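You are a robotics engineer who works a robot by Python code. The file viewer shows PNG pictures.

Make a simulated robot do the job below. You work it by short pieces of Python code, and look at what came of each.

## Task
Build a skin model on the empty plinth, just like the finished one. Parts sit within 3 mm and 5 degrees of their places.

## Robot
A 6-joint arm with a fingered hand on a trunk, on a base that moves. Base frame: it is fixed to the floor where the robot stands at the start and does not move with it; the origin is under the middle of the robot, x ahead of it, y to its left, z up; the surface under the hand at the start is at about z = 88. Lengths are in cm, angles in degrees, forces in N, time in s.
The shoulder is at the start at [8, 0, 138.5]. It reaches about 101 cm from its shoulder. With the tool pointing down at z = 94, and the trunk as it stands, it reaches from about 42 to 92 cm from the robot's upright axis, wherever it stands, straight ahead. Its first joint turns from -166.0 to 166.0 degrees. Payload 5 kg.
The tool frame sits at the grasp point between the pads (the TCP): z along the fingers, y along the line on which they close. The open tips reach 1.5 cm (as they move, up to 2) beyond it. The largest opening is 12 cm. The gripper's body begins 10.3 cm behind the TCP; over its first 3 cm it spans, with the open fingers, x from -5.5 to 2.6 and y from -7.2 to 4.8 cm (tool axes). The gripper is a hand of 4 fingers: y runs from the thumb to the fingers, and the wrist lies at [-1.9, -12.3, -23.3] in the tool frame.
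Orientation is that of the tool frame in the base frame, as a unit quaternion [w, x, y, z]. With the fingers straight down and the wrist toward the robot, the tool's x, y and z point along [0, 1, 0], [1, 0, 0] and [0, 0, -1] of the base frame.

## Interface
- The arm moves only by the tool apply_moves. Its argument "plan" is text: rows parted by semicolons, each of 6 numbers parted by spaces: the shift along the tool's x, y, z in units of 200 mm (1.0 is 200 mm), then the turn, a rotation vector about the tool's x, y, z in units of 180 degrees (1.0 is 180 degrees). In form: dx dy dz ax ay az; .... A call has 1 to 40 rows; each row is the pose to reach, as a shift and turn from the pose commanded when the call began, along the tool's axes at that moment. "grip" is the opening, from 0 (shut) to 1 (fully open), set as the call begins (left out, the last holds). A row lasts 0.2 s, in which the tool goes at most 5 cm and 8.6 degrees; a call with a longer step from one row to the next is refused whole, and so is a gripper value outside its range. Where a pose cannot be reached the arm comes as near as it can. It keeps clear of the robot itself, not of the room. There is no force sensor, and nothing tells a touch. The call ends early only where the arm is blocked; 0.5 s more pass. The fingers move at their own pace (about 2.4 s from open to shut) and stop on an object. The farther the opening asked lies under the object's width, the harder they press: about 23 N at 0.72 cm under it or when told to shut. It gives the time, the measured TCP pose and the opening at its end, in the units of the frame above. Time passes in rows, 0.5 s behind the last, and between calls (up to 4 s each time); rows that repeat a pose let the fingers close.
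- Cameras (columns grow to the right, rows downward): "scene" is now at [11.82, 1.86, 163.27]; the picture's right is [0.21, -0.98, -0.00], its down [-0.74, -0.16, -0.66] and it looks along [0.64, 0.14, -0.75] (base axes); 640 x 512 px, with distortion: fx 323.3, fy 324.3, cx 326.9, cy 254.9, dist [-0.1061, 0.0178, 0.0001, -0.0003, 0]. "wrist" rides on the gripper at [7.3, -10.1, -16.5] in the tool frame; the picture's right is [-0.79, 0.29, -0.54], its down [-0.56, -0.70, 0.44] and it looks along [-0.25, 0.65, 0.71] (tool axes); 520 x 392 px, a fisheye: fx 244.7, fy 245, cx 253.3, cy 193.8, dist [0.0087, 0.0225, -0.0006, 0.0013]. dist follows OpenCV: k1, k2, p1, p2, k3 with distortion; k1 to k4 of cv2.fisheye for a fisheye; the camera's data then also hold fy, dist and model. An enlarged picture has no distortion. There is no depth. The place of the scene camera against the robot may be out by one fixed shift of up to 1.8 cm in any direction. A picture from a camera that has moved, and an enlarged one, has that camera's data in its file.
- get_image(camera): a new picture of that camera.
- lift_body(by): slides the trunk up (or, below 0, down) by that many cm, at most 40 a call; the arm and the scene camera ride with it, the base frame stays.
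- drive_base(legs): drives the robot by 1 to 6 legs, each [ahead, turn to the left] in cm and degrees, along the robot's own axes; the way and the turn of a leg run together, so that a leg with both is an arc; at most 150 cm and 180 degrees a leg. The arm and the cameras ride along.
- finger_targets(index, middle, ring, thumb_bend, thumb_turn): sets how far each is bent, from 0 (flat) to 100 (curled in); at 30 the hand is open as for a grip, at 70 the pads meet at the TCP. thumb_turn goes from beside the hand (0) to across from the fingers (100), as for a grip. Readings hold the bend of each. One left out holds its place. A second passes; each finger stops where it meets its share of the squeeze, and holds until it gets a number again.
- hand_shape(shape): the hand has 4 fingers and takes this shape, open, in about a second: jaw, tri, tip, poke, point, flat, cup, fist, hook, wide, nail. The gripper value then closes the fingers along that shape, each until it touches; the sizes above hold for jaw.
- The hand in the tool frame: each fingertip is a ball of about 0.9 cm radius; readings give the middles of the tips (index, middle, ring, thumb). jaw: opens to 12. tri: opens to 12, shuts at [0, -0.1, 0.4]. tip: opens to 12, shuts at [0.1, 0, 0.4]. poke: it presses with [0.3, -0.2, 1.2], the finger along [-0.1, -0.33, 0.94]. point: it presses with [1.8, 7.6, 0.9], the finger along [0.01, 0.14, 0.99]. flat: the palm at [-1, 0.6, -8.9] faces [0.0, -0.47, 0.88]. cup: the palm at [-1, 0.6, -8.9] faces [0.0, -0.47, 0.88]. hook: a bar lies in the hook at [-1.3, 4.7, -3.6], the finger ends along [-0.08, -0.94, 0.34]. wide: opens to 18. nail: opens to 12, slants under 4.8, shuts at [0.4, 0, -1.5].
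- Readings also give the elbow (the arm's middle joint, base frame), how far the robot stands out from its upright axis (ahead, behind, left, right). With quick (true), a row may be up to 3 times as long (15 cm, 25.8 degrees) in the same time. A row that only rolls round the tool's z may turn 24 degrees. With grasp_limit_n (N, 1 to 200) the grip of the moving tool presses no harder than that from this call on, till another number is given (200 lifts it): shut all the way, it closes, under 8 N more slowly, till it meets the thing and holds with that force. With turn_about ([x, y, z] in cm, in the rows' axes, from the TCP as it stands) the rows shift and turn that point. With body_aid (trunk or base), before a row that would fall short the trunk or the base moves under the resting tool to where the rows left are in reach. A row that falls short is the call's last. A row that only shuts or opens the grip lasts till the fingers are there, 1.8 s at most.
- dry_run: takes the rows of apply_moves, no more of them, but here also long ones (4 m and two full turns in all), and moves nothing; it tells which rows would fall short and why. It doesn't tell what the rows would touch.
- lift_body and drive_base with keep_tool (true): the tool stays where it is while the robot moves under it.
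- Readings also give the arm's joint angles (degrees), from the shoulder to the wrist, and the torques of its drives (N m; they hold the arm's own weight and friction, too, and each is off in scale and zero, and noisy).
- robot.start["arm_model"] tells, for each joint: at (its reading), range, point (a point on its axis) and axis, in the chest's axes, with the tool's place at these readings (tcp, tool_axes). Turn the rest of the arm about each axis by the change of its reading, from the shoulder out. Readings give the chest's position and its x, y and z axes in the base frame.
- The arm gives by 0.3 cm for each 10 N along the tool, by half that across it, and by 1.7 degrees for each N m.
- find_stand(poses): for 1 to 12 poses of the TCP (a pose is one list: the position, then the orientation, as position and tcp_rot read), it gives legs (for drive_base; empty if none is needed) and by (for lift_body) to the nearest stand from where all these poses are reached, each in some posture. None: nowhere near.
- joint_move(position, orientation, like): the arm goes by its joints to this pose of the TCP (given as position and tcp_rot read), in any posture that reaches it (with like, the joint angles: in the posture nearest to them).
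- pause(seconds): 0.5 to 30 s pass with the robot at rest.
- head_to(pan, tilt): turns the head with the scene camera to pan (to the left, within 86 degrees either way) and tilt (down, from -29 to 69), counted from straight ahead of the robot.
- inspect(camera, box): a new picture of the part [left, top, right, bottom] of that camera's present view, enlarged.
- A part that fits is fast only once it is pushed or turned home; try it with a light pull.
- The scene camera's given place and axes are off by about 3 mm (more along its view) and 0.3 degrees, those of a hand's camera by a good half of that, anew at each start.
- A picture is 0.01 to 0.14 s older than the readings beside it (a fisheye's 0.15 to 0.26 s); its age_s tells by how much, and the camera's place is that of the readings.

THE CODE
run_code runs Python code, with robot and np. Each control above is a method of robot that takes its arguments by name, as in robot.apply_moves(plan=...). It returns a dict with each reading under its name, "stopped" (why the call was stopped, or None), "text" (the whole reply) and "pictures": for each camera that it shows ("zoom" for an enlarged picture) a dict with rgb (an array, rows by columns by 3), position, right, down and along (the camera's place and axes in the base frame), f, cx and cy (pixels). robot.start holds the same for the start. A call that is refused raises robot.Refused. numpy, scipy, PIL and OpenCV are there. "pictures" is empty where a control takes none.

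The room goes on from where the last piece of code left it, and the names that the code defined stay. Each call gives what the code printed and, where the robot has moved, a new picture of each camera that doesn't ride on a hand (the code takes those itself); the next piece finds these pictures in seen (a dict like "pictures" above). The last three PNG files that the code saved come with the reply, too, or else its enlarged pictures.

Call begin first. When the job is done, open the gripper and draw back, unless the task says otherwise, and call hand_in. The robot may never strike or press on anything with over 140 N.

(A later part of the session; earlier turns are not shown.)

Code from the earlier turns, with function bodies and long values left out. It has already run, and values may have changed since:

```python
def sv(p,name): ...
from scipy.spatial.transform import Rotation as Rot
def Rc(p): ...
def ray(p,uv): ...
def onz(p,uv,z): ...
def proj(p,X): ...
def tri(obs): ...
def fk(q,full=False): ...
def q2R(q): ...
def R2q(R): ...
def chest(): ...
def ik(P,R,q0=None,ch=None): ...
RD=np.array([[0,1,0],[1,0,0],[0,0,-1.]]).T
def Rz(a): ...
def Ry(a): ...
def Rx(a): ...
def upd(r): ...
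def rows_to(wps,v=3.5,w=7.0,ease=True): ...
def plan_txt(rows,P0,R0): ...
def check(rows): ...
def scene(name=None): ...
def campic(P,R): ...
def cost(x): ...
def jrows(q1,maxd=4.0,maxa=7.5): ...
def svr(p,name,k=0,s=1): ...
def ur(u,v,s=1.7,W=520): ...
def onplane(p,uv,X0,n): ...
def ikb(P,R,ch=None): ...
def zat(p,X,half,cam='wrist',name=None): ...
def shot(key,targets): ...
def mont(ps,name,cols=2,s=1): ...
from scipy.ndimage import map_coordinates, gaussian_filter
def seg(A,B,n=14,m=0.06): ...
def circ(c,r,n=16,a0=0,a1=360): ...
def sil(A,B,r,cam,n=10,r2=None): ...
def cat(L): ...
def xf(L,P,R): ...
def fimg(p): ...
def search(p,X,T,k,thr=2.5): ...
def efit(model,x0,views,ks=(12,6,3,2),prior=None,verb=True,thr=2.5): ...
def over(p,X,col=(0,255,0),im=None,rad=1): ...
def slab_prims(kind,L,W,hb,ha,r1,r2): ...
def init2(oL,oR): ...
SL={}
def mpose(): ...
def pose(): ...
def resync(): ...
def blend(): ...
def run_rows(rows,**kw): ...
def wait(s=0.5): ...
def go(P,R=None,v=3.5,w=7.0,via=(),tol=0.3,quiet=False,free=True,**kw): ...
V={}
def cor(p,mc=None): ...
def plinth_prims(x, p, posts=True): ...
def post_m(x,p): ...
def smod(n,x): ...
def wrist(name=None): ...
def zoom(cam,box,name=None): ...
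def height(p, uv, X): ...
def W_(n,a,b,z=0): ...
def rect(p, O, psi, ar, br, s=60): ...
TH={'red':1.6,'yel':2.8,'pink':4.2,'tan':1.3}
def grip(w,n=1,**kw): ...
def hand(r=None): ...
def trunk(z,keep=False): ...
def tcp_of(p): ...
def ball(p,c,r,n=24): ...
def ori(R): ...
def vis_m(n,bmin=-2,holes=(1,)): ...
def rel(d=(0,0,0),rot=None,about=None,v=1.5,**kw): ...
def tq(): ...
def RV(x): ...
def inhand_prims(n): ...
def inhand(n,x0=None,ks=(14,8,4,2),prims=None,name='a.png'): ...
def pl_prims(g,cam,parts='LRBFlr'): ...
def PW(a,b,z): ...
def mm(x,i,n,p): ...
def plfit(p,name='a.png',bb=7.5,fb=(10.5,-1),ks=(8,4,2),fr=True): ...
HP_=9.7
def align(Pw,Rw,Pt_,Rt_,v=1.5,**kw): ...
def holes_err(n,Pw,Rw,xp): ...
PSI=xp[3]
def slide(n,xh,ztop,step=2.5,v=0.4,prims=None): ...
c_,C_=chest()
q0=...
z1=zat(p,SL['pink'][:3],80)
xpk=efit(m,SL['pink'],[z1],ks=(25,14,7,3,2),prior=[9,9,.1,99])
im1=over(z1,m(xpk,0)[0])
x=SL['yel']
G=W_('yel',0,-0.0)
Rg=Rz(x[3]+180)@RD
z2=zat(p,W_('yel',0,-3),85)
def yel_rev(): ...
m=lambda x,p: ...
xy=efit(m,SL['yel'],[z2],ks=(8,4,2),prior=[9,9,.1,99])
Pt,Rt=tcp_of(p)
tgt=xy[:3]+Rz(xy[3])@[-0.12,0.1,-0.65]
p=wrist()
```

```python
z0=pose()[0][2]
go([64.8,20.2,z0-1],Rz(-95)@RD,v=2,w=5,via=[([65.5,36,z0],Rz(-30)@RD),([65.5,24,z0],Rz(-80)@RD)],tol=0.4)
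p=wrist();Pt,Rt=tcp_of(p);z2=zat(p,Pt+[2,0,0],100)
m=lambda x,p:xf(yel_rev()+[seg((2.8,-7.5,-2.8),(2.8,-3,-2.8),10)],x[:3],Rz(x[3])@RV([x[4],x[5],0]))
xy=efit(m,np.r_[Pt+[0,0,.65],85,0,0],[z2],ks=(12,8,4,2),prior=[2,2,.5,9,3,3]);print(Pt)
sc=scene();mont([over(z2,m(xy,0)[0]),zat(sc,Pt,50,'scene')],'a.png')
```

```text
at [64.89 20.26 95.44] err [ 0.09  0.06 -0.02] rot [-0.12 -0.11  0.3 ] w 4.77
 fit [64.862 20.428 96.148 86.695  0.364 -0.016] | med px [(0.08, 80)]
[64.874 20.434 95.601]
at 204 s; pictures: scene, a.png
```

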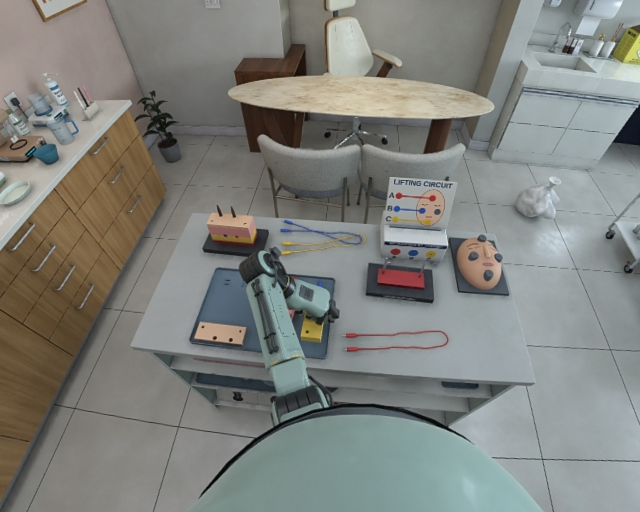

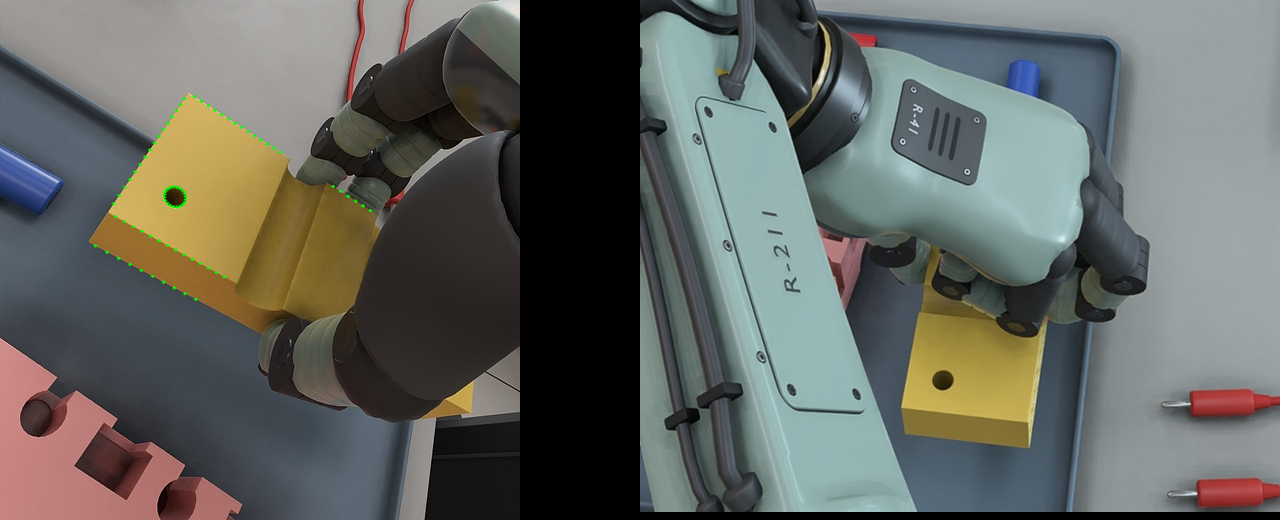

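```python
rel([0,-0.1,-3.5],v=1.0);rel([0,0,-(xy[2]-3.5-91.22)],v=0.3,free=False);tq()
grip(6.4);hand()
rel([0,0,5.5],v=1.2)
Pn=pose()[0]
go([64.8,20.3,96],Rz(86.7)@RD,v=2,w=7,via=[([66,20.3,99],Rz(-50)@RD),([66,20.3,99],Rz(40)@RD)])
p=wrist();Pt,Rt=tcp_of(p);z2=zat(p,Pt+[-3,0,-5],85)
m=lambda x,p:xf(vis_m('yel',0.1)+[seg((2.8,1.3,0),(2.8,-.9,0),6)],x[:3],Rz(x[3]))
xy=efit(m,np.r_[xy[:2]+[0,-.1],91.22,86.7],[z2],ks=(12,8,4,2),prior=[2,2,.1,9]);print(Pt,ori(Rt))
mont([over(z2,m(xy,0)[0])],'a.png')
```

```text
at [64.84 20.04 92.02] err [ 0.02 -0.07  0.06] rot [-0.1  -0.09  0.24] w 4.77
at [64.87 19.98 90.55] err [ 0.05 -0.12  0.01] rot [-0.08 -0.07  0.19] w 4.77
torques [-0.05, 14.04, 0.1, 10.29, -0.83, -0.42, -0.46]
tri w 6.36 tips [[1.12, 3.94, 0.47], [-1.07, 4.16, 0.49], [-3.28, -0.89, -6.57], [0.0, -4.15, 0.35]] bend [50.0, 48.0, 95.0, 48.0, 100.0]
at [64.76 20.01 96.12] err [-0.06 -0.09  0.08] rot [ 0.04 -0.07  0.19] w 6.42
at [64.88 20.24 96.09] err [ 0.08 -0.06  0.09] rot [-0.11  0.12 -0.14] w 6.42
 fit [64.87  20.303 91.134 85.04 ] | med px [(0.07, 72)]
[64.907 20.447 96.058] [-0.01  0.03 86.65]
at 218 s; pictures: scene, a.png
```

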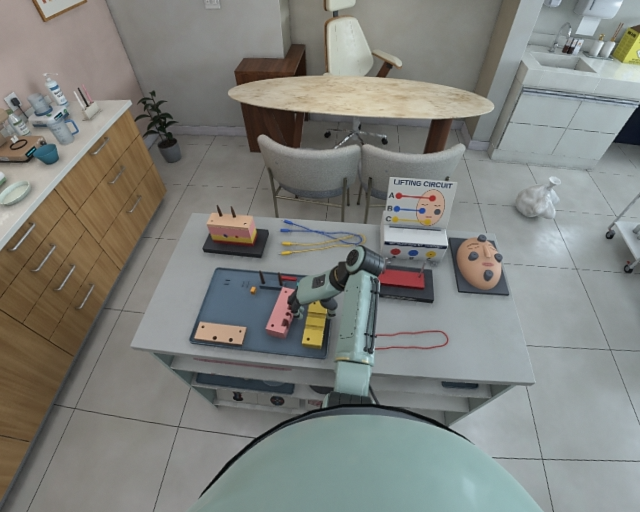

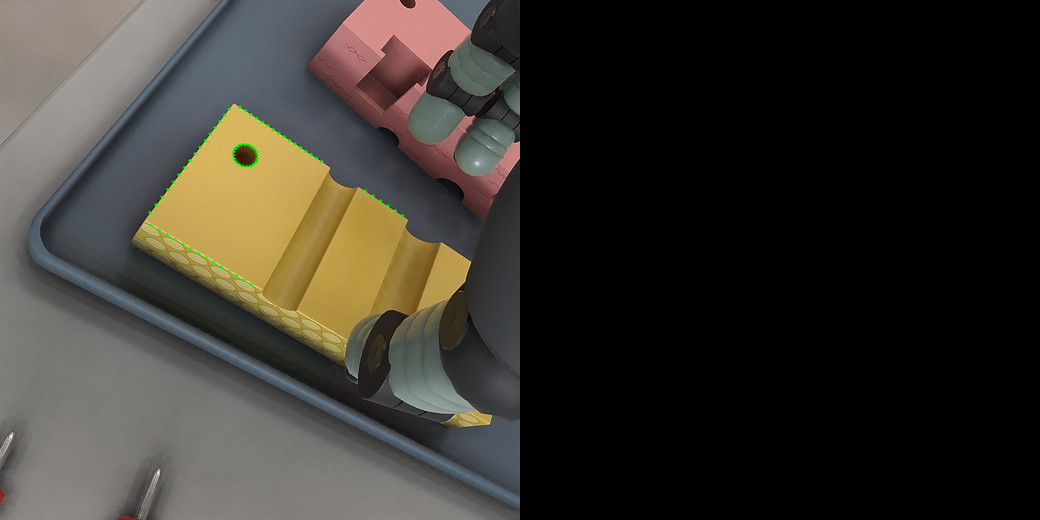

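```python
def pick(xs,off,w_open=None,lift=6.0):
    p=wrist();Pt,Rt=tcp_of(p);tgt=xs[:3]+Rz(xs[3])@np.array(off);d=tgt-Pt
    Q=Rz(xs[3]-ori(Rt)[2]);print(' d',d)
    rel(d+[0,0,2.5],rot=Q,v=1.2);rel([0,0,-2.5],v=0.5,free=False);hand()
    grip(0,n=3);hand()
    rel([0,0,1.5],v=0.5,quiet=True);rel([0,0,lift-1.5],v=1.2);hand()
pick(xy,[0.03,0.1,-0.7])
xh,Pw,Rw,p=inhand('yel',np.array([0,-0.1,0.62,0,0,0]),ks=(16,10,5,2))
```

```text
d [-0.135 -0.105 -5.624]
at [64.61 20.14 92.98] err [-0.07 -0.04  0.09] rot [0.03 0.2  0.35] w 6.42
at [64.78 20.27 90.59] err [0.11 0.1  0.18] rot [-0.21  0.06  0.17] w 6.41
tri w 6.41 tips [[1.12, 4.12, 0.54], [-1.14, 4.07, 0.54], [-3.28, -0.89, -6.57], [0.03, -4.24, 0.3]] bend [49.0, 49.0, 95.0, 48.0, 100.0]
tri w 4.76 tips [[1.11, 2.95, 0.41], [-1.13, 2.9, 0.43], [-3.35, -0.52, -7.82], [0.04, -4.05, 0.26]] bend [57.0, 57.0, 100.0, 55.0, 100.0]
at [64.67 20.33 96.38] err [ 0.01  0.16 -0.04] rot [ 0.02  0.02 -0.14] w 4.65
tri w 4.65 tips [[1.13, 3.04, 0.47], [-1.05, 3.06, 0.52], [-3.35, -0.52, -7.82], [0.12, -3.93, 0.36]] bend [56.0, 56.0, 100.0, 55.0, 100.0]
 fit [-0.402 -0.169  0.348  1.886 -1.113 -0.736] | med px [(0.19, 84), (0.34, 5)]
 world [64.732 19.868 96.86 ] [ 2.06 -1.   84.14]
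at 228 s; pictures: scene, a.png
```

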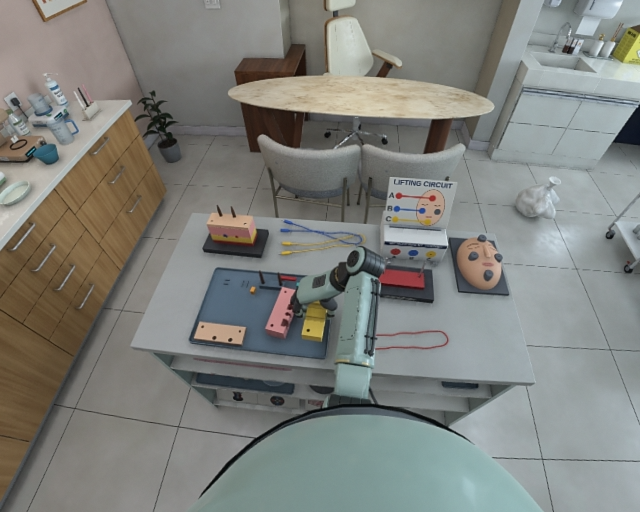

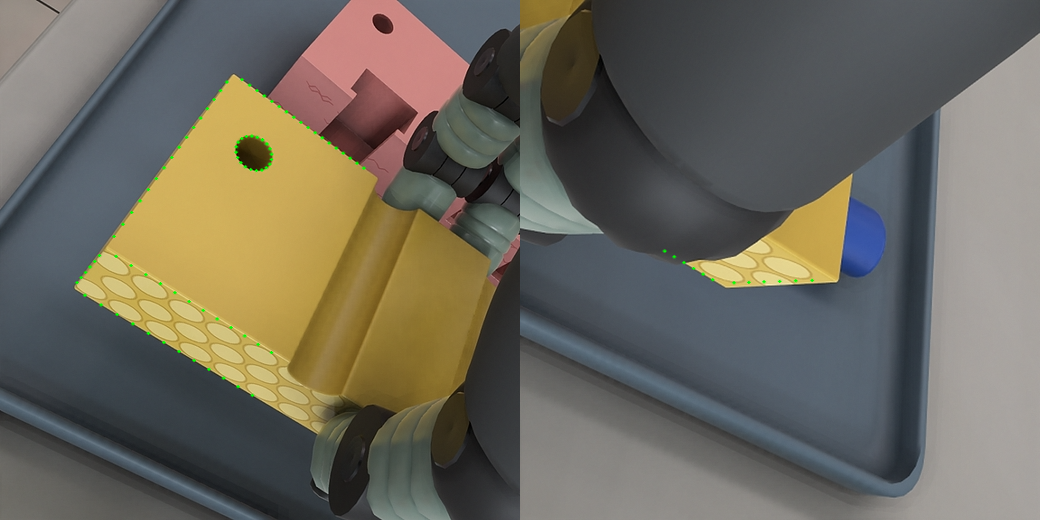

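```python
def feat(p,n):
    im=gaussian_filter(np.asarray(p['rgb'],float),(0.5,0.5,0));R,G,B=im[...,0],im[...,1],im[...,2]
    if n=='yel': f=(G-B)/(G+B+10)/0.22
    elif n=='pink': f=np.minimum((R-G)/(R+G+10)/0.12,(0.30-(G-B)/(G+B+10))/0.2)
    elif n=='tan': f=(G-B)/(G+B+10)/0.09
    elif n=='teal': f=(G-R)/(R+G+10)/0.25
    elif n=='or': f=(R-B)/(R+B+10)/0.4
    elif n=='blue': f=(B-G)/(B+G+10)/0.28
    elif n in('red','art'): f=(R-G)/(R+G+10)/0.35
    f=np.clip(f,0,1);d=dict(p);d['rgb']=np.repeat(((f*12+3)**2)[...,None],3,2);d['ft']=True;return d
def inhand(n,x0=None,ks=(14,8,4,2),prims=None,name='a.png'):
    p=wrist();Pt,Rt=tcp_of(p);Rb=Rt@RD.T;W,L,h=5.6,15,TH[n]
    A=[seg((-W/2,L/2,0),(W/2,L/2,0),20),seg((W/2,L/2,0),(W/2,{'yel':3.1}.get(n,1.5),0),18),circ((1.2,6,0),.46,20)]
    if n=='yel': A+=[seg((W/2,1.4,0),(W/2,-1,0),6),seg((-2.2,2.9,0),(2.6,2.9,0),8),seg((-1.8,1.5,0),(2.6,1.5,0),8)]
    if n=='pink': A+=[seg((-1.2,5.4,0),(-1.2,3,0),8),seg((-1.2,5.45,0),(-2.5,5.45,0),5,.15),circ((-1.85,1.2,0),.625,10,-70,100),seg((-W/2,L/2,0),(-W/2,5.3,0),6),seg((W/2,1.5,0),(W/2,-1.2,0),6)]
    if n=='tan': A+=[circ((-1.85,1.2,0),.65,12,-60,120),seg((-W/2,L/2,0),(-W/2,2.5,0),10),seg((W/2,1.5,0),(W/2,-1.2,0),6)]
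    B=[seg((-W/2,L/2,-h),(-W/2,{'pink':3.1}.get(n,2.2),-h),14),seg((-W/2,L/2,0),(-W/2,L/2,-h),6,.12)]
    C=[seg((-W/2,-L/2,-h),(-W/2,-6.4,-h),6,.1),seg((-W/2,-L/2,0),(-W/2,-L/2,-h),10,.1),seg((-W/2,-L/2,0),(-2.1,-L/2,0),5,.15)]
    z1=zat(p,Pt+Rb@(x0[:3]+[-.3,3.6,-h/2]),78);z2=zat(p,Pt+Rb@(x0[:3]+[-2.8,-6.5,-h/2]),40)
    vs=[z1,feat(z1,n),feat(z2,n)] if n!='tan' else [z1,dict(z1),dict(z2)]
    for v,pr in zip(vs,(A,B,C)): v['pr']=pr
    m=lambda x,p:xf(p['pr'],Pt+Rb@x[:3],Rb@RV(x[3:]))
    x=efit(m,x0,vs,ks=ks,prior=[2,2,2,10,10,10])
    al=xf(A+B+C,Pt+Rb@x[:3],Rb@RV(x[3:]))[0]
    mont([over(z1,al),over(z2,al)],name)
    Pw=Pt+Rb@x[:3];Rw=Rb@RV(x[3:]);print(' world',Pw,np.degrees(Rot.from_matrix(Rw).as_euler('xyz')).round(2))
    return x,Pw,Rw,p
xh,Pw,Rw,p=inhand('yel',xh,ks=(10,6,3,2))
go(PW(-4.0,0.1,HP_+2.8+0.8),Rz(PSI+0.6)@RD,v=2.5,w=5,via=[([68,15,101],Rz(60)@RD),([72,3,104],Rz(25)@RD)])
xh,Pw,Rw,p=inhand('yel',xh,ks=(10,6,3,2),name='b.png');xp=plfit(p,'c.png')
```

```text
fit [-0.451 -0.146  0.469  1.289 -0.668 -0.899] | med px [(0.23, 80), (0.15, 20), (0.24, 21)]
 world [64.705 19.821 96.98 ] [ 1.46 -0.55 83.99]
at [ 77.08  -6.36 103.94] err [-0.03  0.01  0.07] rot [-0.25 -0.07  0.09] w 4.65
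 fit [-0.453 -0.165  0.487  1.434 -0.447  0.088] | med px [(0.35, 73), (0.22, 20), (0.16, 20)]
 world [ 76.596  -6.393 104.467] [ 1.19 -0.61 -4.71]
 fit [81.13  -6.821 90.618 -5.428] | med px [(0.16, 50), (0.04, 27)]
at 233 s; pictures: scene, a.png, b.png, c.png
```

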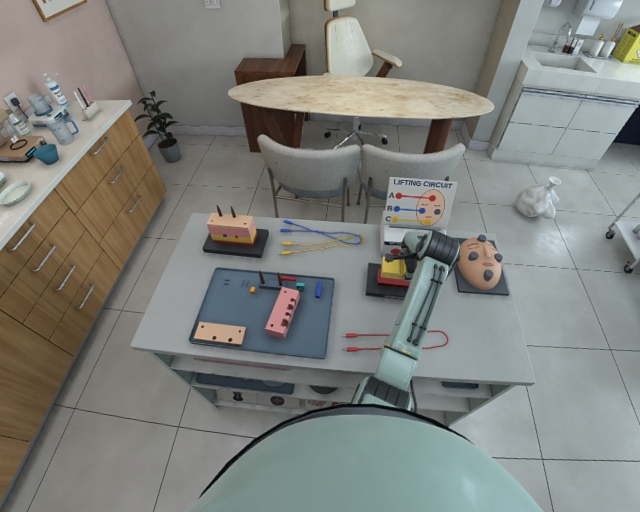

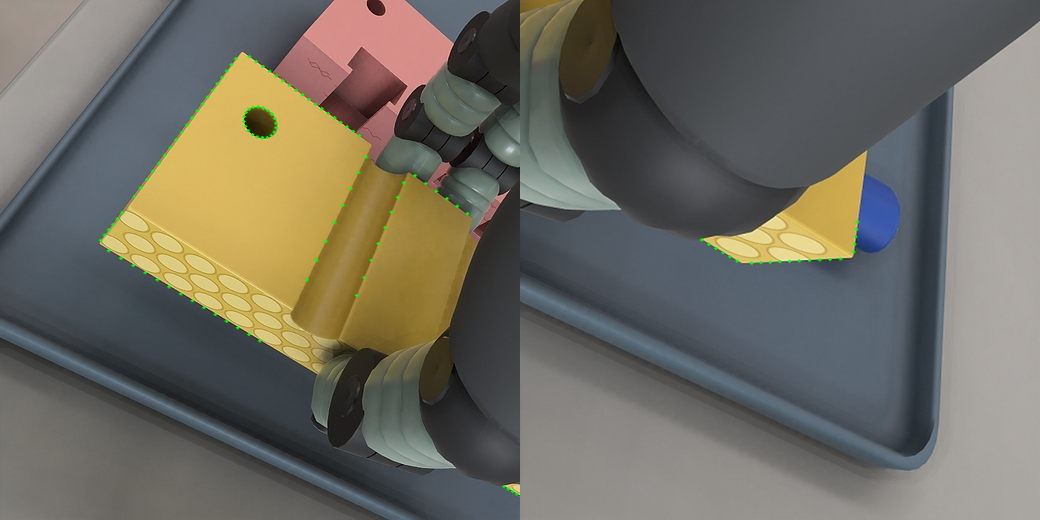

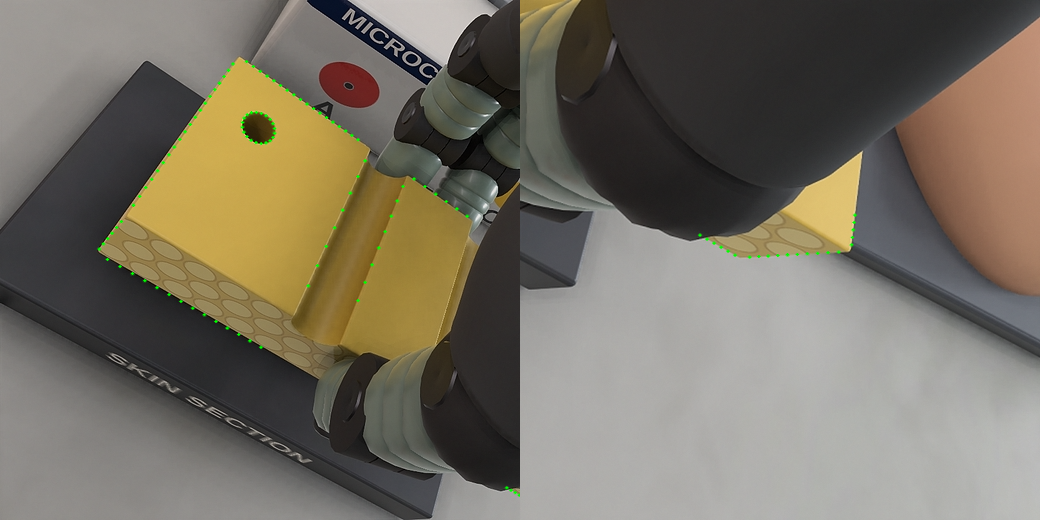

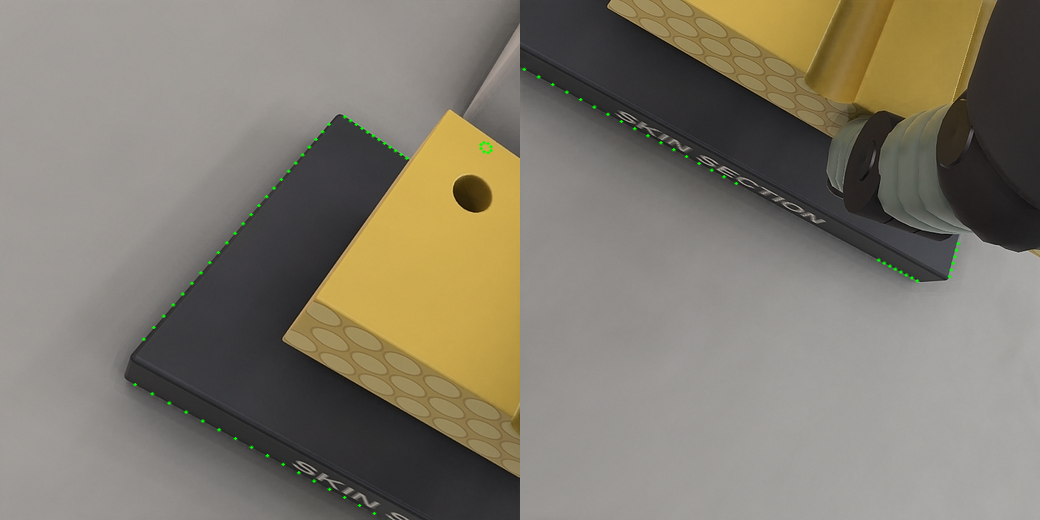

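```python
PC=np.array([81.12,-6.84,90.57]);PSI=-5.43
align(Pw,Rw,xp[:3]+[0,0,HP_+TH['yel']+0.4],Rz(xp[3]))
xh,Pw,Rw,p=inhand('yel',xh,ks=(8,4,2),name='b.png');xp=plfit(p,bb=9.3,fb=(10.5,-7));he=holes_err('yel',Pw,Rw,xp)
```

```text
shift [ 4.534 -0.428 -0.949] turn [-1.13  0.71 -0.72]
at [ 81.67  -6.67 103.04] err [0.04 0.14 0.11] rot [ 0.23 -0.17 -0.02] w 4.65
 fit [-0.454 -0.151  0.481  1.291 -0.553 -0.049] | med px [(0.56, 80), (0.13, 19), (0.26, 20)]
 world [ 81.091  -6.866 103.571] [ 0.23 -0.18 -5.71]
 fit [81.107 -6.893 90.661 -5.447] | med px [(0.2, 48), (0.34, 32)]
 hole bottoms rel. to post feet [[0.017, 0.031, 10.137], [-0.036, 0.03, 10.089]]
at 235 s; pictures: scene, b.png, a.png
```

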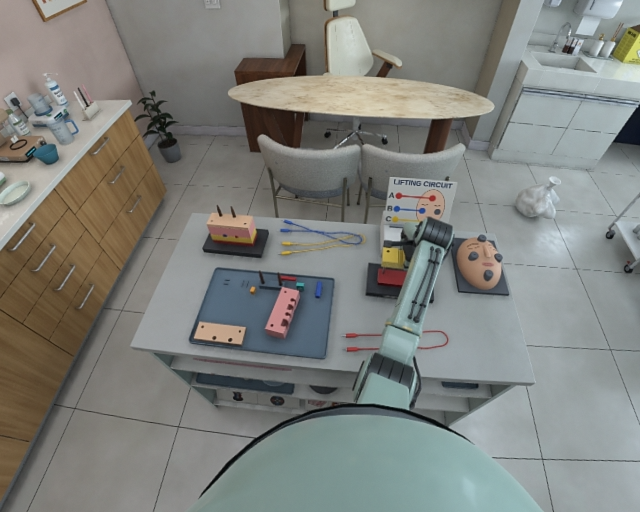

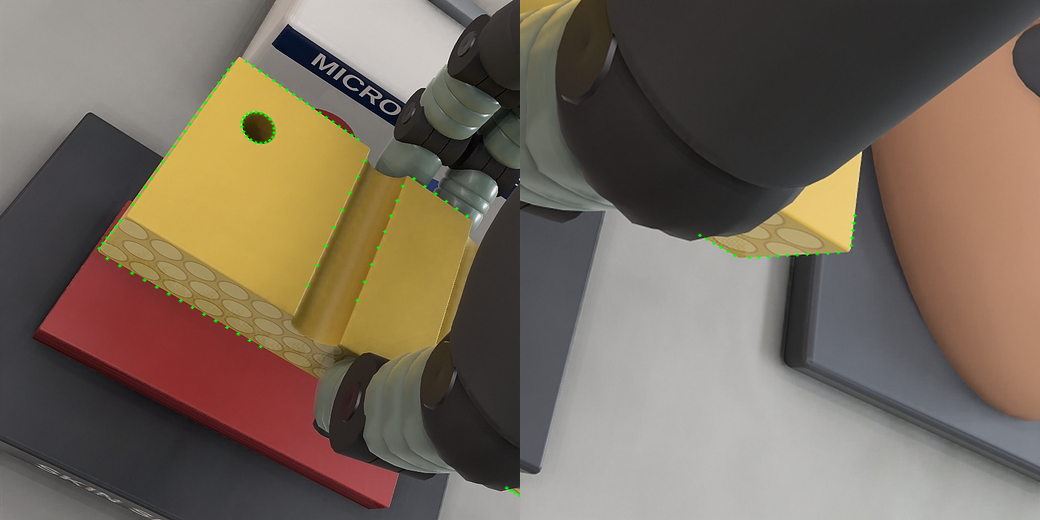

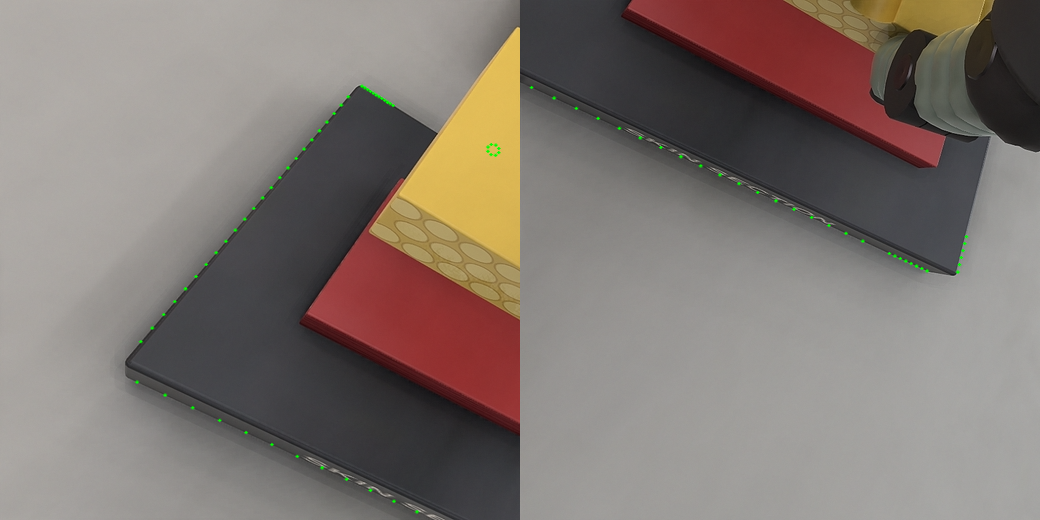

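```python
tq();rel([0,0,-1.0],v=0.2,free=False);tq()
ok=slide('yel',xh,90.57+1.6+2.8+0.02,step=2.0,v=0.3);print(ok)
```

```text
torques [0.31, 18.89, 0.02, 12.66, 1.05, 1.39, -0.37]
at [ 81.61  -6.77 101.97] err [-0.03  0.01  0.02] rot [ 0.18 -0.14 -0.01] w 4.65
torques [0.5, 19.46, 0.41, 13.43, 1.04, 1.45, -0.39]
 fit [-0.454 -0.156  0.48   1.329 -0.595 -0.021] | med px [(0.52, 80), (0.17, 18), (0.24, 21)]
 world [ 81.084  -6.796 102.445] [ 0.27 -0.19 -5.66]
at [81.35 -6.94 99.97] err [-0.29 -0.16  0.02] rot [ 0.18 -0.14 -0.01] w 4.65
torques [0.24, 18.36, 0.32, 12.59, 1.01, 1.44, -0.42]
 fit [-0.446 -0.163  0.481  1.47  -0.217  0.146] | med px [(0.39, 79), (0.37, 17), (0.1, 20)]
 world [ 81.151  -6.832 100.421] [ 0.52  0.11 -5.46]
at [81.54 -6.92 97.97] err [-0.1  -0.14  0.02] rot [ 0.18 -0.14 -0.01] w 4.71
torques [0.32, 19.07, 0.28, 13.01, 1.04, 1.5, -0.4]
 fit [-0.469 -0.151  0.496  0.538 -0.617  0.125] | med px [(0.27, 75), (0.45, 20), (0.05, 20)]
 world [81.179 -6.889 98.519] [-0.47 -0.25 -5.46]
at [81.62 -6.72 95.91] err [-0.02  0.06 -0.04] rot [ 0.18 -0.14 -0.01] w 4.71
torques [0.26, 18.74, 0.35, 12.8, 1.06, 1.48, -0.36]
 fit [-0.465 -0.153  0.501  0.597 -0.516  0.225] | med px [(0.29, 73), (0.27, 20), (0.19, 20)]
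 world [81.005 -6.787 96.447] [-0.36 -0.15 -5.35]
at [81.65 -6.92 94.55] err [ 0.01 -0.14  0.06] rot [ 0.18 -0.14 -0.01] w 4.71
torques [0.29, 17.77, 0.22, 12.55, 1.0, 1.39, -0.49]
 fit [-0.447 -0.149  0.48   0.703 -0.358  0.007] | med px [(0.36, 71), (0.33, 20), (0.16, 21)]
 world [81.155 -6.872 95.008] [-0.34  0.02 -5.59]
True
at 247 s; pictures: scene, b.png
```

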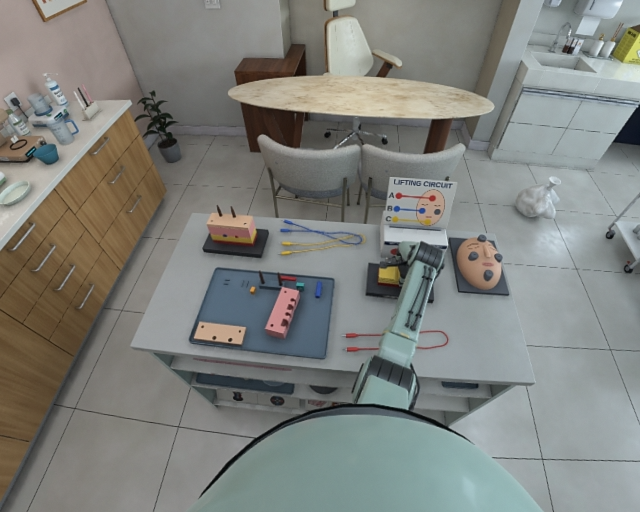

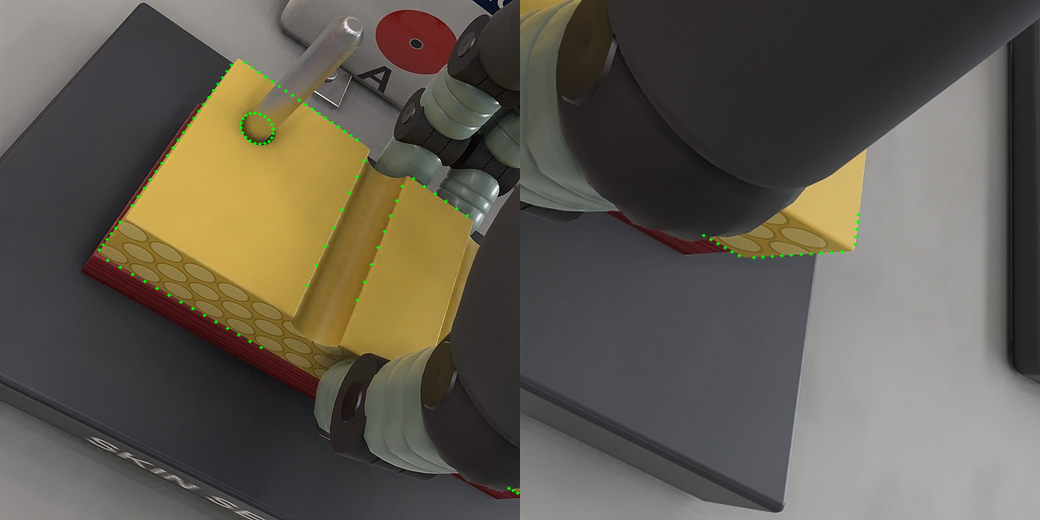

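```python
grip(7.8);rel([0,0,10],v=1.5)
def circx(c,r,ax,n=16,a0=0,a1=360):
    ax=np.array(ax,float);u=np.cross([0,0,1],ax);u/=np.linalg.norm(u);w=np.cross(ax,u);a=np.radians(np.linspace(a0,a1,n,endpoint=False))[:,None]
    return np.array(c)+r*(np.cos(a)*u+np.sin(a)*w),-np.sin(a)*u+np.cos(a)*w
def cyl_prims(c,ax,r,L,cam,s0=-.9,s1=.9,ends=(1,-1),bev=0.06):
    P=sil(c+ax*s0*L/2,c+ax*s1*L/2,r,cam,14)
    u=np.cross([0,0,1],ax);u/=np.linalg.norm(u);w=np.cross(ax,u)
    for s in ends:
        e=c+s*ax*(L/2-bev*.4);v=cam-e;ang=np.degrees(np.arctan2(v@w,v@u))
        if s*(v@ax)>0: ang+=180
        P.append(circx(e,r-bev*.4,ax,10,ang-55,ang+66))
    return cat(P)
def cyl_m(x,p): return cyl_prims(x[:3],Rz(x[3])@[1,0,0],x[4],x[5],p['position'])
vs=[feat(V[k]['blue'],'blue') for k in 'ACB']
c=np.mean([onz(V[k]['blue'],np.argwhere(feat(V[k]['blue'],'blue')['rgb'][...,0]>200).mean(0)[::-1],89.2)[0] for k in 'ACB'],0);print(c)
XB=efit(cyl_m,np.r_[c,-4,.8,5.5],vs,ks=(20,12,6,3))
ims=[over(V[k]['blue'],cyl_m(XB,V[k]['blue'])[0]) for k in 'ACB']
va=[V['B']['art'],V['D']['hair'],V['C']['art']]
XA=efit(cyl_m,[81.1,30.3,89.0,87,.6,5.5],[feat(v,'art') for v in va[:2]],ks=(30,20,12,6,3),prior=[1,1,.1,9,.1,.3])
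ims+=[over(v,cyl_m(XA,v)[0]) for v in va]
mont(ims,'a.png',3,0.8)
```

```text
at [ 81.6   -6.76 104.58] err [-0.04  0.02  0.09] rot [ 0.1  -0.22 -0.1 ] w 7.67
[77.158 19.968 89.2  ]
 fit [77.16  19.952 89.208 -3.366  0.846  5.541] | med px [(2.06, 29), (0.25, 48), (0.64, 48)]
 fit [81.168 30.646 89.025 84.84   0.647  5.579] | med px [(0.13, 48), (0.21, 48)]
at 251 s; pictures: scene, a.png
```

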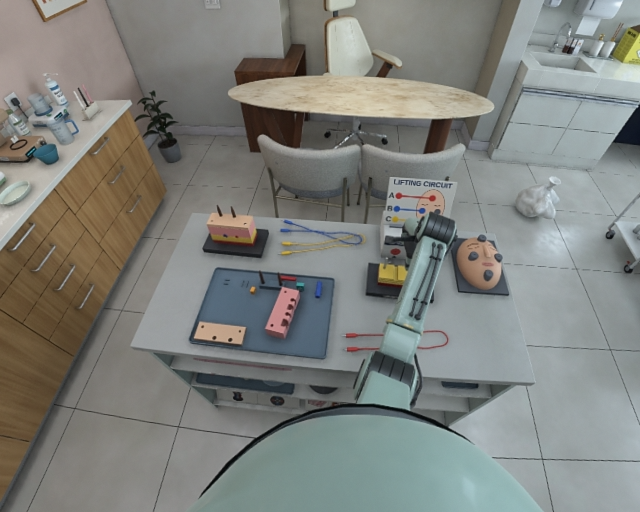

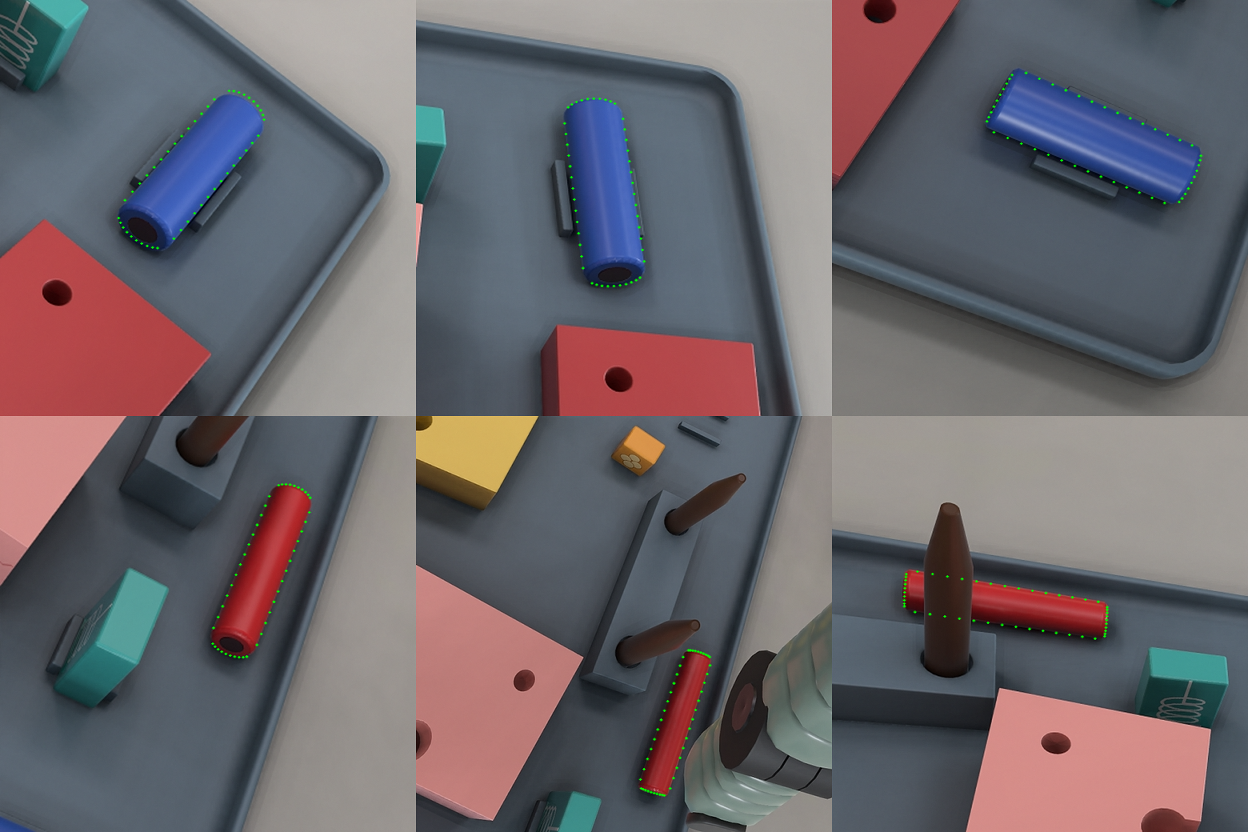

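```python
upd(robot.hand_shape(shape='tip'));grip(6.4);hand()
Rv=Rz(XB[3])@Rx(-12)@RD
go(XB[:3]+[0,0,5.0],Rv,via=[([77,12,104],Rv)])
p=wrist();Pt,Rt=tcp_of(p);z1=zat(p,XB[:3]+[0,0,1.5],55)
def cyl_m2(x,p): return cyl_prims(x[:3],Rz(x[3])@[1,0,0],.82,5.55,p['position'])
xb=efit(cyl_m2,XB[:4],[feat(z1,'blue')],ks=(10,6,3),prior=[1,1,.03,9]);print(Pt,ori(Rt))
mont([over(z1,cyl_m2(xb,z1)[0]),rect(V['B']['blue'],np.r_[XB[:2],89.1],XB[3],(-4,7),(-5,5),45)],'a.png')
```

```text
tip w 6.35 tips [[-0.02, 4.15, 0.47], [-1.24, -0.41, -5.5], [-3.28, -0.77, -6.48], [-0.06, -4.14, 0.35]] bend [48.0, 93.0, 95.0, 48.0, 100.0]
at [76.99 19.86 94.13] err [-0.17 -0.09 -0.08] rot [ 0.06 -0.1   0.12] w 6.33
 fit [77.017 20.104 89.352 -3.498] | med px [(0.49, 48)]
[77.006 19.971 94.243] [-12.08   0.    -3.28]
at 258 s; pictures: scene, a.png
```

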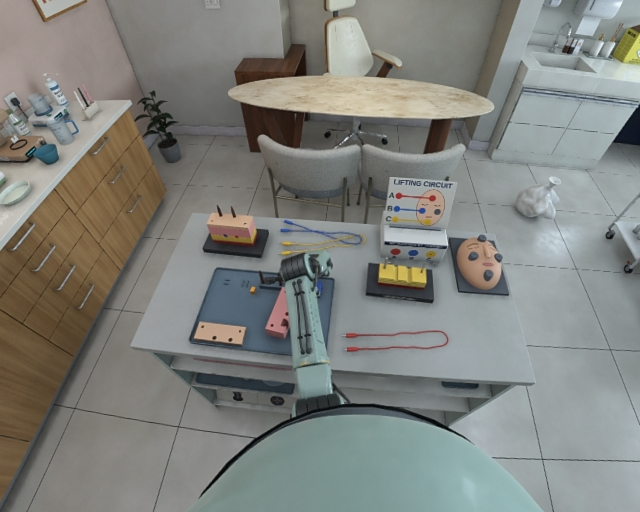

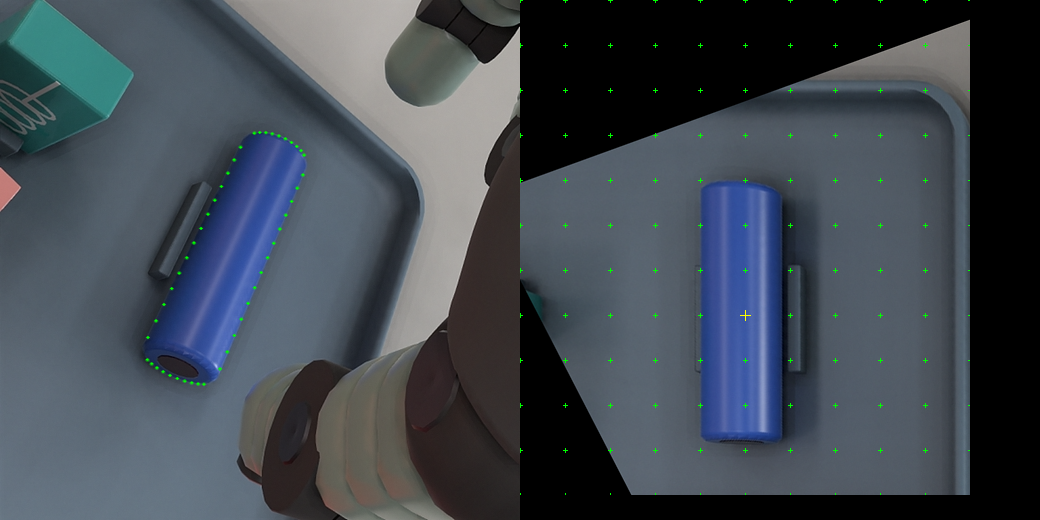

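```python
def cyl_m2(x,p): return cyl_prims(np.r_[x[:2],89.2],Rz(x[2])@[1,0,0],x[3],x[4],p['position'])
xb=efit(cyl_m2,np.r_[XB[:2],XB[3:]],[feat(z1,'blue')],ks=(10,6,3))
grip(6.0);hand()
tgt=np.r_[xb[:2],89.2+0.2]-Rt@[0,-0.03,0.42];d=tgt-Pt;print(d)
rel(d+[0,0,2],v=1.0);rel([0,0,-2],v=0.4,free=False);hand()
grip(0,n=4,grasp_limit_n=8);hand()
rel([0,0,0.8],v=0.4,quiet=True);rel([0,0,3],v=0.8);hand()
p=wrist();zat(p,pose()[0],55,name='a.png')
```

```text
fit [77.087 20.018 -3.285  0.845  5.565] | med px [(0.22, 48)]
tip w 6.0 tips [[-0.02, 3.9, 0.5], [-1.21, -0.35, -5.5], [-3.37, -0.83, -6.58], [0.06, -3.98, 0.31]] bend [50.0, 93.0, 95.0, 50.0, 100.0]
[ 0.117  0.133 -4.432]
at [77.22 20.01 91.67] err [-0.02 -0.06 -0.09] rot [ 0.05 -0.08  0.09] w 6.0
at [77.22 20.04 89.93] err [-0.02 -0.02  0.19] rot [-0.04  0.   -0.09] w 6.0
tip w 6.0 tips [[-0.07, 3.8, 0.55], [-1.21, -0.35, -5.5], [-3.37, -0.83, -6.58], [0.01, -4.18, 0.32]] bend [50.0, 93.0, 95.0, 49.0, 100.0]
tip w 5.01 tips [[-0.02, 3.43, 0.43], [-1.1, -0.31, -6.8], [-3.33, -0.63, -7.62], [-0.05, -3.68, 0.38]] bend [53.0, 100.0, 100.0, 53.0, 100.0]
at [77.25 20.15 93.42] err [ 0.02  0.11 -0.1 ] rot [ 0.03 -0.06 -0.07] w 4.96
tip w 4.96 tips [[-0.02, 3.43, 0.43], [-1.08, -0.21, -6.92], [-3.23, -0.58, -7.8], [-0.05, -3.68, 0.38]] bend [53.0, 100.0, 100.0, 53.0, 100.0]
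at 268 s; pictures: scene, a.png
```

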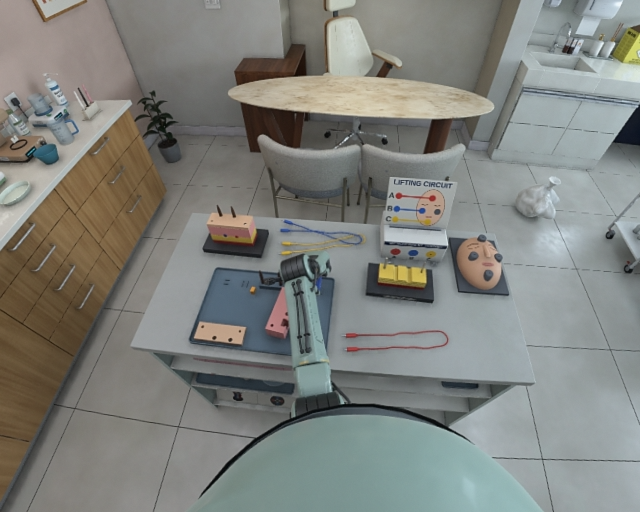

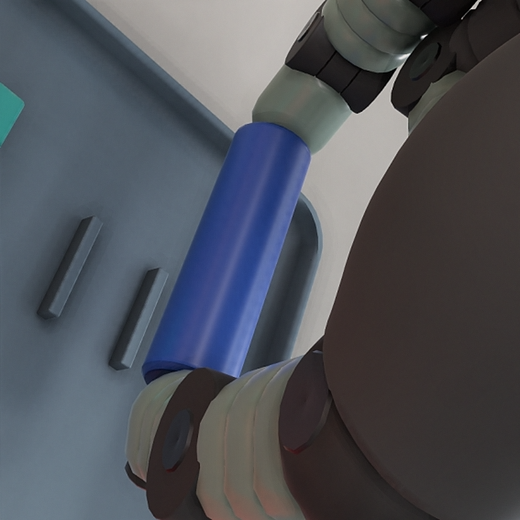

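```python
Rv=Rz(PSI)@Rx(-15)@RD;A=PW(0,-2,4.4)
go(A+[0,0.1,3.6],Rv,v=2,w=5,via=[([77.2,19,103],Rv),(A+[0,0.5,8.5],Rv)])
hand()
def yel_on(p,z):
    W,L=5.6,15
    P=[seg((-W/2,L/2,0),(W/2,L/2,0),16),seg((W/2,L/2,0),(W/2,6.6,0),4),seg((W/2,4.6,0),(W/2,3.1,0),5),seg((-W/2,L/2,0),(-W/2,3.1,0),14),seg((-2.4,2.9,0),(2.6,2.9,0),10),seg((-2.0,1.5,0),(2.0,1.5,0),10),seg((-W/2,1.3,0),(-W/2,-.9,0),6),seg((-W/2,7.5,-4.4),(-W/2,0,-4.4),14)]
    m=lambda x,p:xf(P,x[:3],Rz(x[3]));x=efit(m,np.r_[PW(0,0,4.4),PSI],[z],ks=(8,4,2),prior=[1,1,.1,2]);return x,m(x,0)[0]
def ves_in(p,z,n,r,c0=None):
    Pt,Rt=tcp_of(p);c0=Pt+Rt@[0,-.1,.6] if c0 is None else c0;ax0=Rt[:,1]
    def m(x,p):
        ax=Rz(x[3])@ax0+[0,0,np.radians(x[4])];ax/=np.linalg.norm(ax)
        return cyl_prims(x[:3],ax,r+.04,5.56,p['position'],s0=-.55,ends=(1,))
    x=efit(m,np.r_[c0,0,0],[feat(z,n)],ks=(14,8,4,2),prior=[.2,.2,.1,4,2]);ax=Rz(x[3])@ax0+[0,0,np.radians(x[4])]
    return x[:3],ax/np.linalg.norm(ax),m(x,z)[0]
p=wrist();z1=zat(p,PW(0,2.5,4.4),85);z2=zat(p,pose()[0],50)
xy,Xy=yel_on(p,z1);cv,av,Xv=ves_in(p,z2,'blue',.8)
print('rel',Rz(xy[3]).T@(cv-xy[:3]),Rz(xy[3]).T@av,'tcp',Rz(xy[3]).T@(tcp_of(p)[0]-xy[:3]))
mont([over(z1,Xy),over(z2,Xv)],'a.png')
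```

```text
at [81.04 -8.75 98.7 ] err [ 0.11 -0.02  0.13] rot [-0.13 -0.06 -0.04] w 4.89
tip w 4.89 tips [[-0.02, 3.43, 0.43], [-1.08, -0.21, -6.92], [-3.23, -0.58, -7.8], [-0.11, -3.6, 0.4]] bend [53.0, 100.0, 100.0, 53.0, 100.0]
 fit [81.167 -6.828 94.873 -5.624] | med px [(0.22, 78)]
 fit [81.173 -9.143 97.321  2.212  2.11 ] | med px [(0.31, 38)]
rel [ 0.232 -2.303  2.448] [0.998 0.041 0.038] tcp [-0.038 -1.789  3.68 ]
at 274 s; pictures: scene, a.png
```

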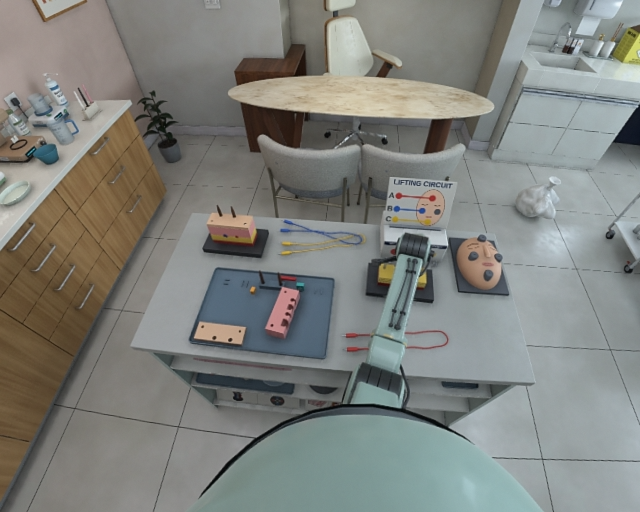

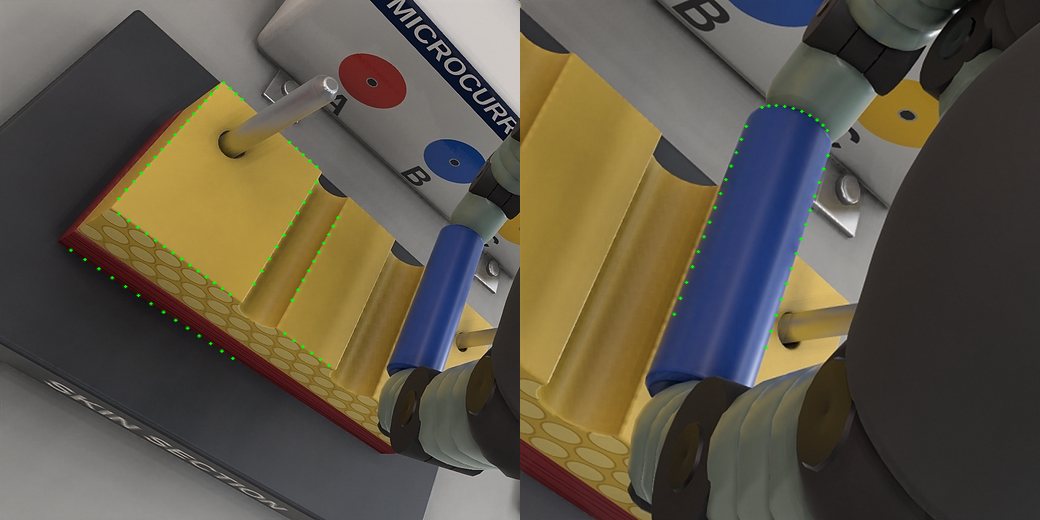

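```python
def ves_in(p,z,n,r,dz):
    Pt,Rt=tcp_of(p);c0=Pt+Rt@[0,-.1,.42]-[0,0,dz];ax0=Rt[:,1]
    def m(x,p):
        ax=Rz(x[2])@ax0
        return cyl_prims(np.r_[x[:2],c0[2]],ax,x[3],5.56,p['position'],s0=-.55,ends=(1,))
    x=efit(m,np.r_[c0[:2],0,r+.03],[feat(z,n)],ks=(14,8,4,2));ax=Rz(x[2])@ax0
    return np.r_[x[:2],c0[2]],ax,m(x,z)[0]
cv,av,Xv=ves_in(p,z2,'blue',.8,.2)
print('rel',Rz(xy[3]).T@(cv-xy[:3]),Rz(xy[3]).T@av)
def put_ves(cv,av,xy,b,dz):
    tg=xy[:3]+Rz(xy[3])@[0,b,dz];a=Rz(xy[3]).T@av;ang=-np.degrees(np.arctan2(a[1],a[0]));print(tg-cv,ang)
    rel((tg-cv),rot=Rz(ang),about=pose()[0],v=0.6,free=False)
put_ves(cv,av,xy,-2,0.9)
p=wrist();z1=zat(p,PW(0,2.5,4.4),95);z2=zat(p,pose()[0],50)
xy,Xy=yel_on(p,z1);cv,av,Xv=ves_in(p,z2,'blue',.8,.2);print('rel',Rz(xy[3]).T@(cv-xy[:3]),Rz(xy[3]).T@av);hand()
mont([over(z1,Xy),over(z2,Xv)],'a.png')
```

```text
fit [80.735 -8.612  0.462  0.804] | med px [(0.3, 38)]
rel [-0.255 -1.817  3.074] [1.    0.01  0.001]
[ 0.236 -0.207 -2.174] -0.5854806794977964
at [81.19 -8.93 96.36] err [ 0.    0.01 -0.06] rot [-0.1   0.05  0.05] w 4.89
 fit [81.128 -6.93  95.009 -5.652] | med px [(0.25, 79)]
 fit [81.032 -8.929  0.283  0.793] | med px [(0.22, 36)]
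rel [ 0.102 -1.999  0.938] [ 1.    -0.003 -0.001]
tip w 4.89 tips [[-0.02, 3.43, 0.43], [-1.08, -0.21, -6.92], [-3.23, -0.58, -7.8], [-0.11, -3.6, 0.4]] bend [53.0, 100.0, 100.0, 53.0, 100.0]
at 275 s; pictures: scene, a.png
```

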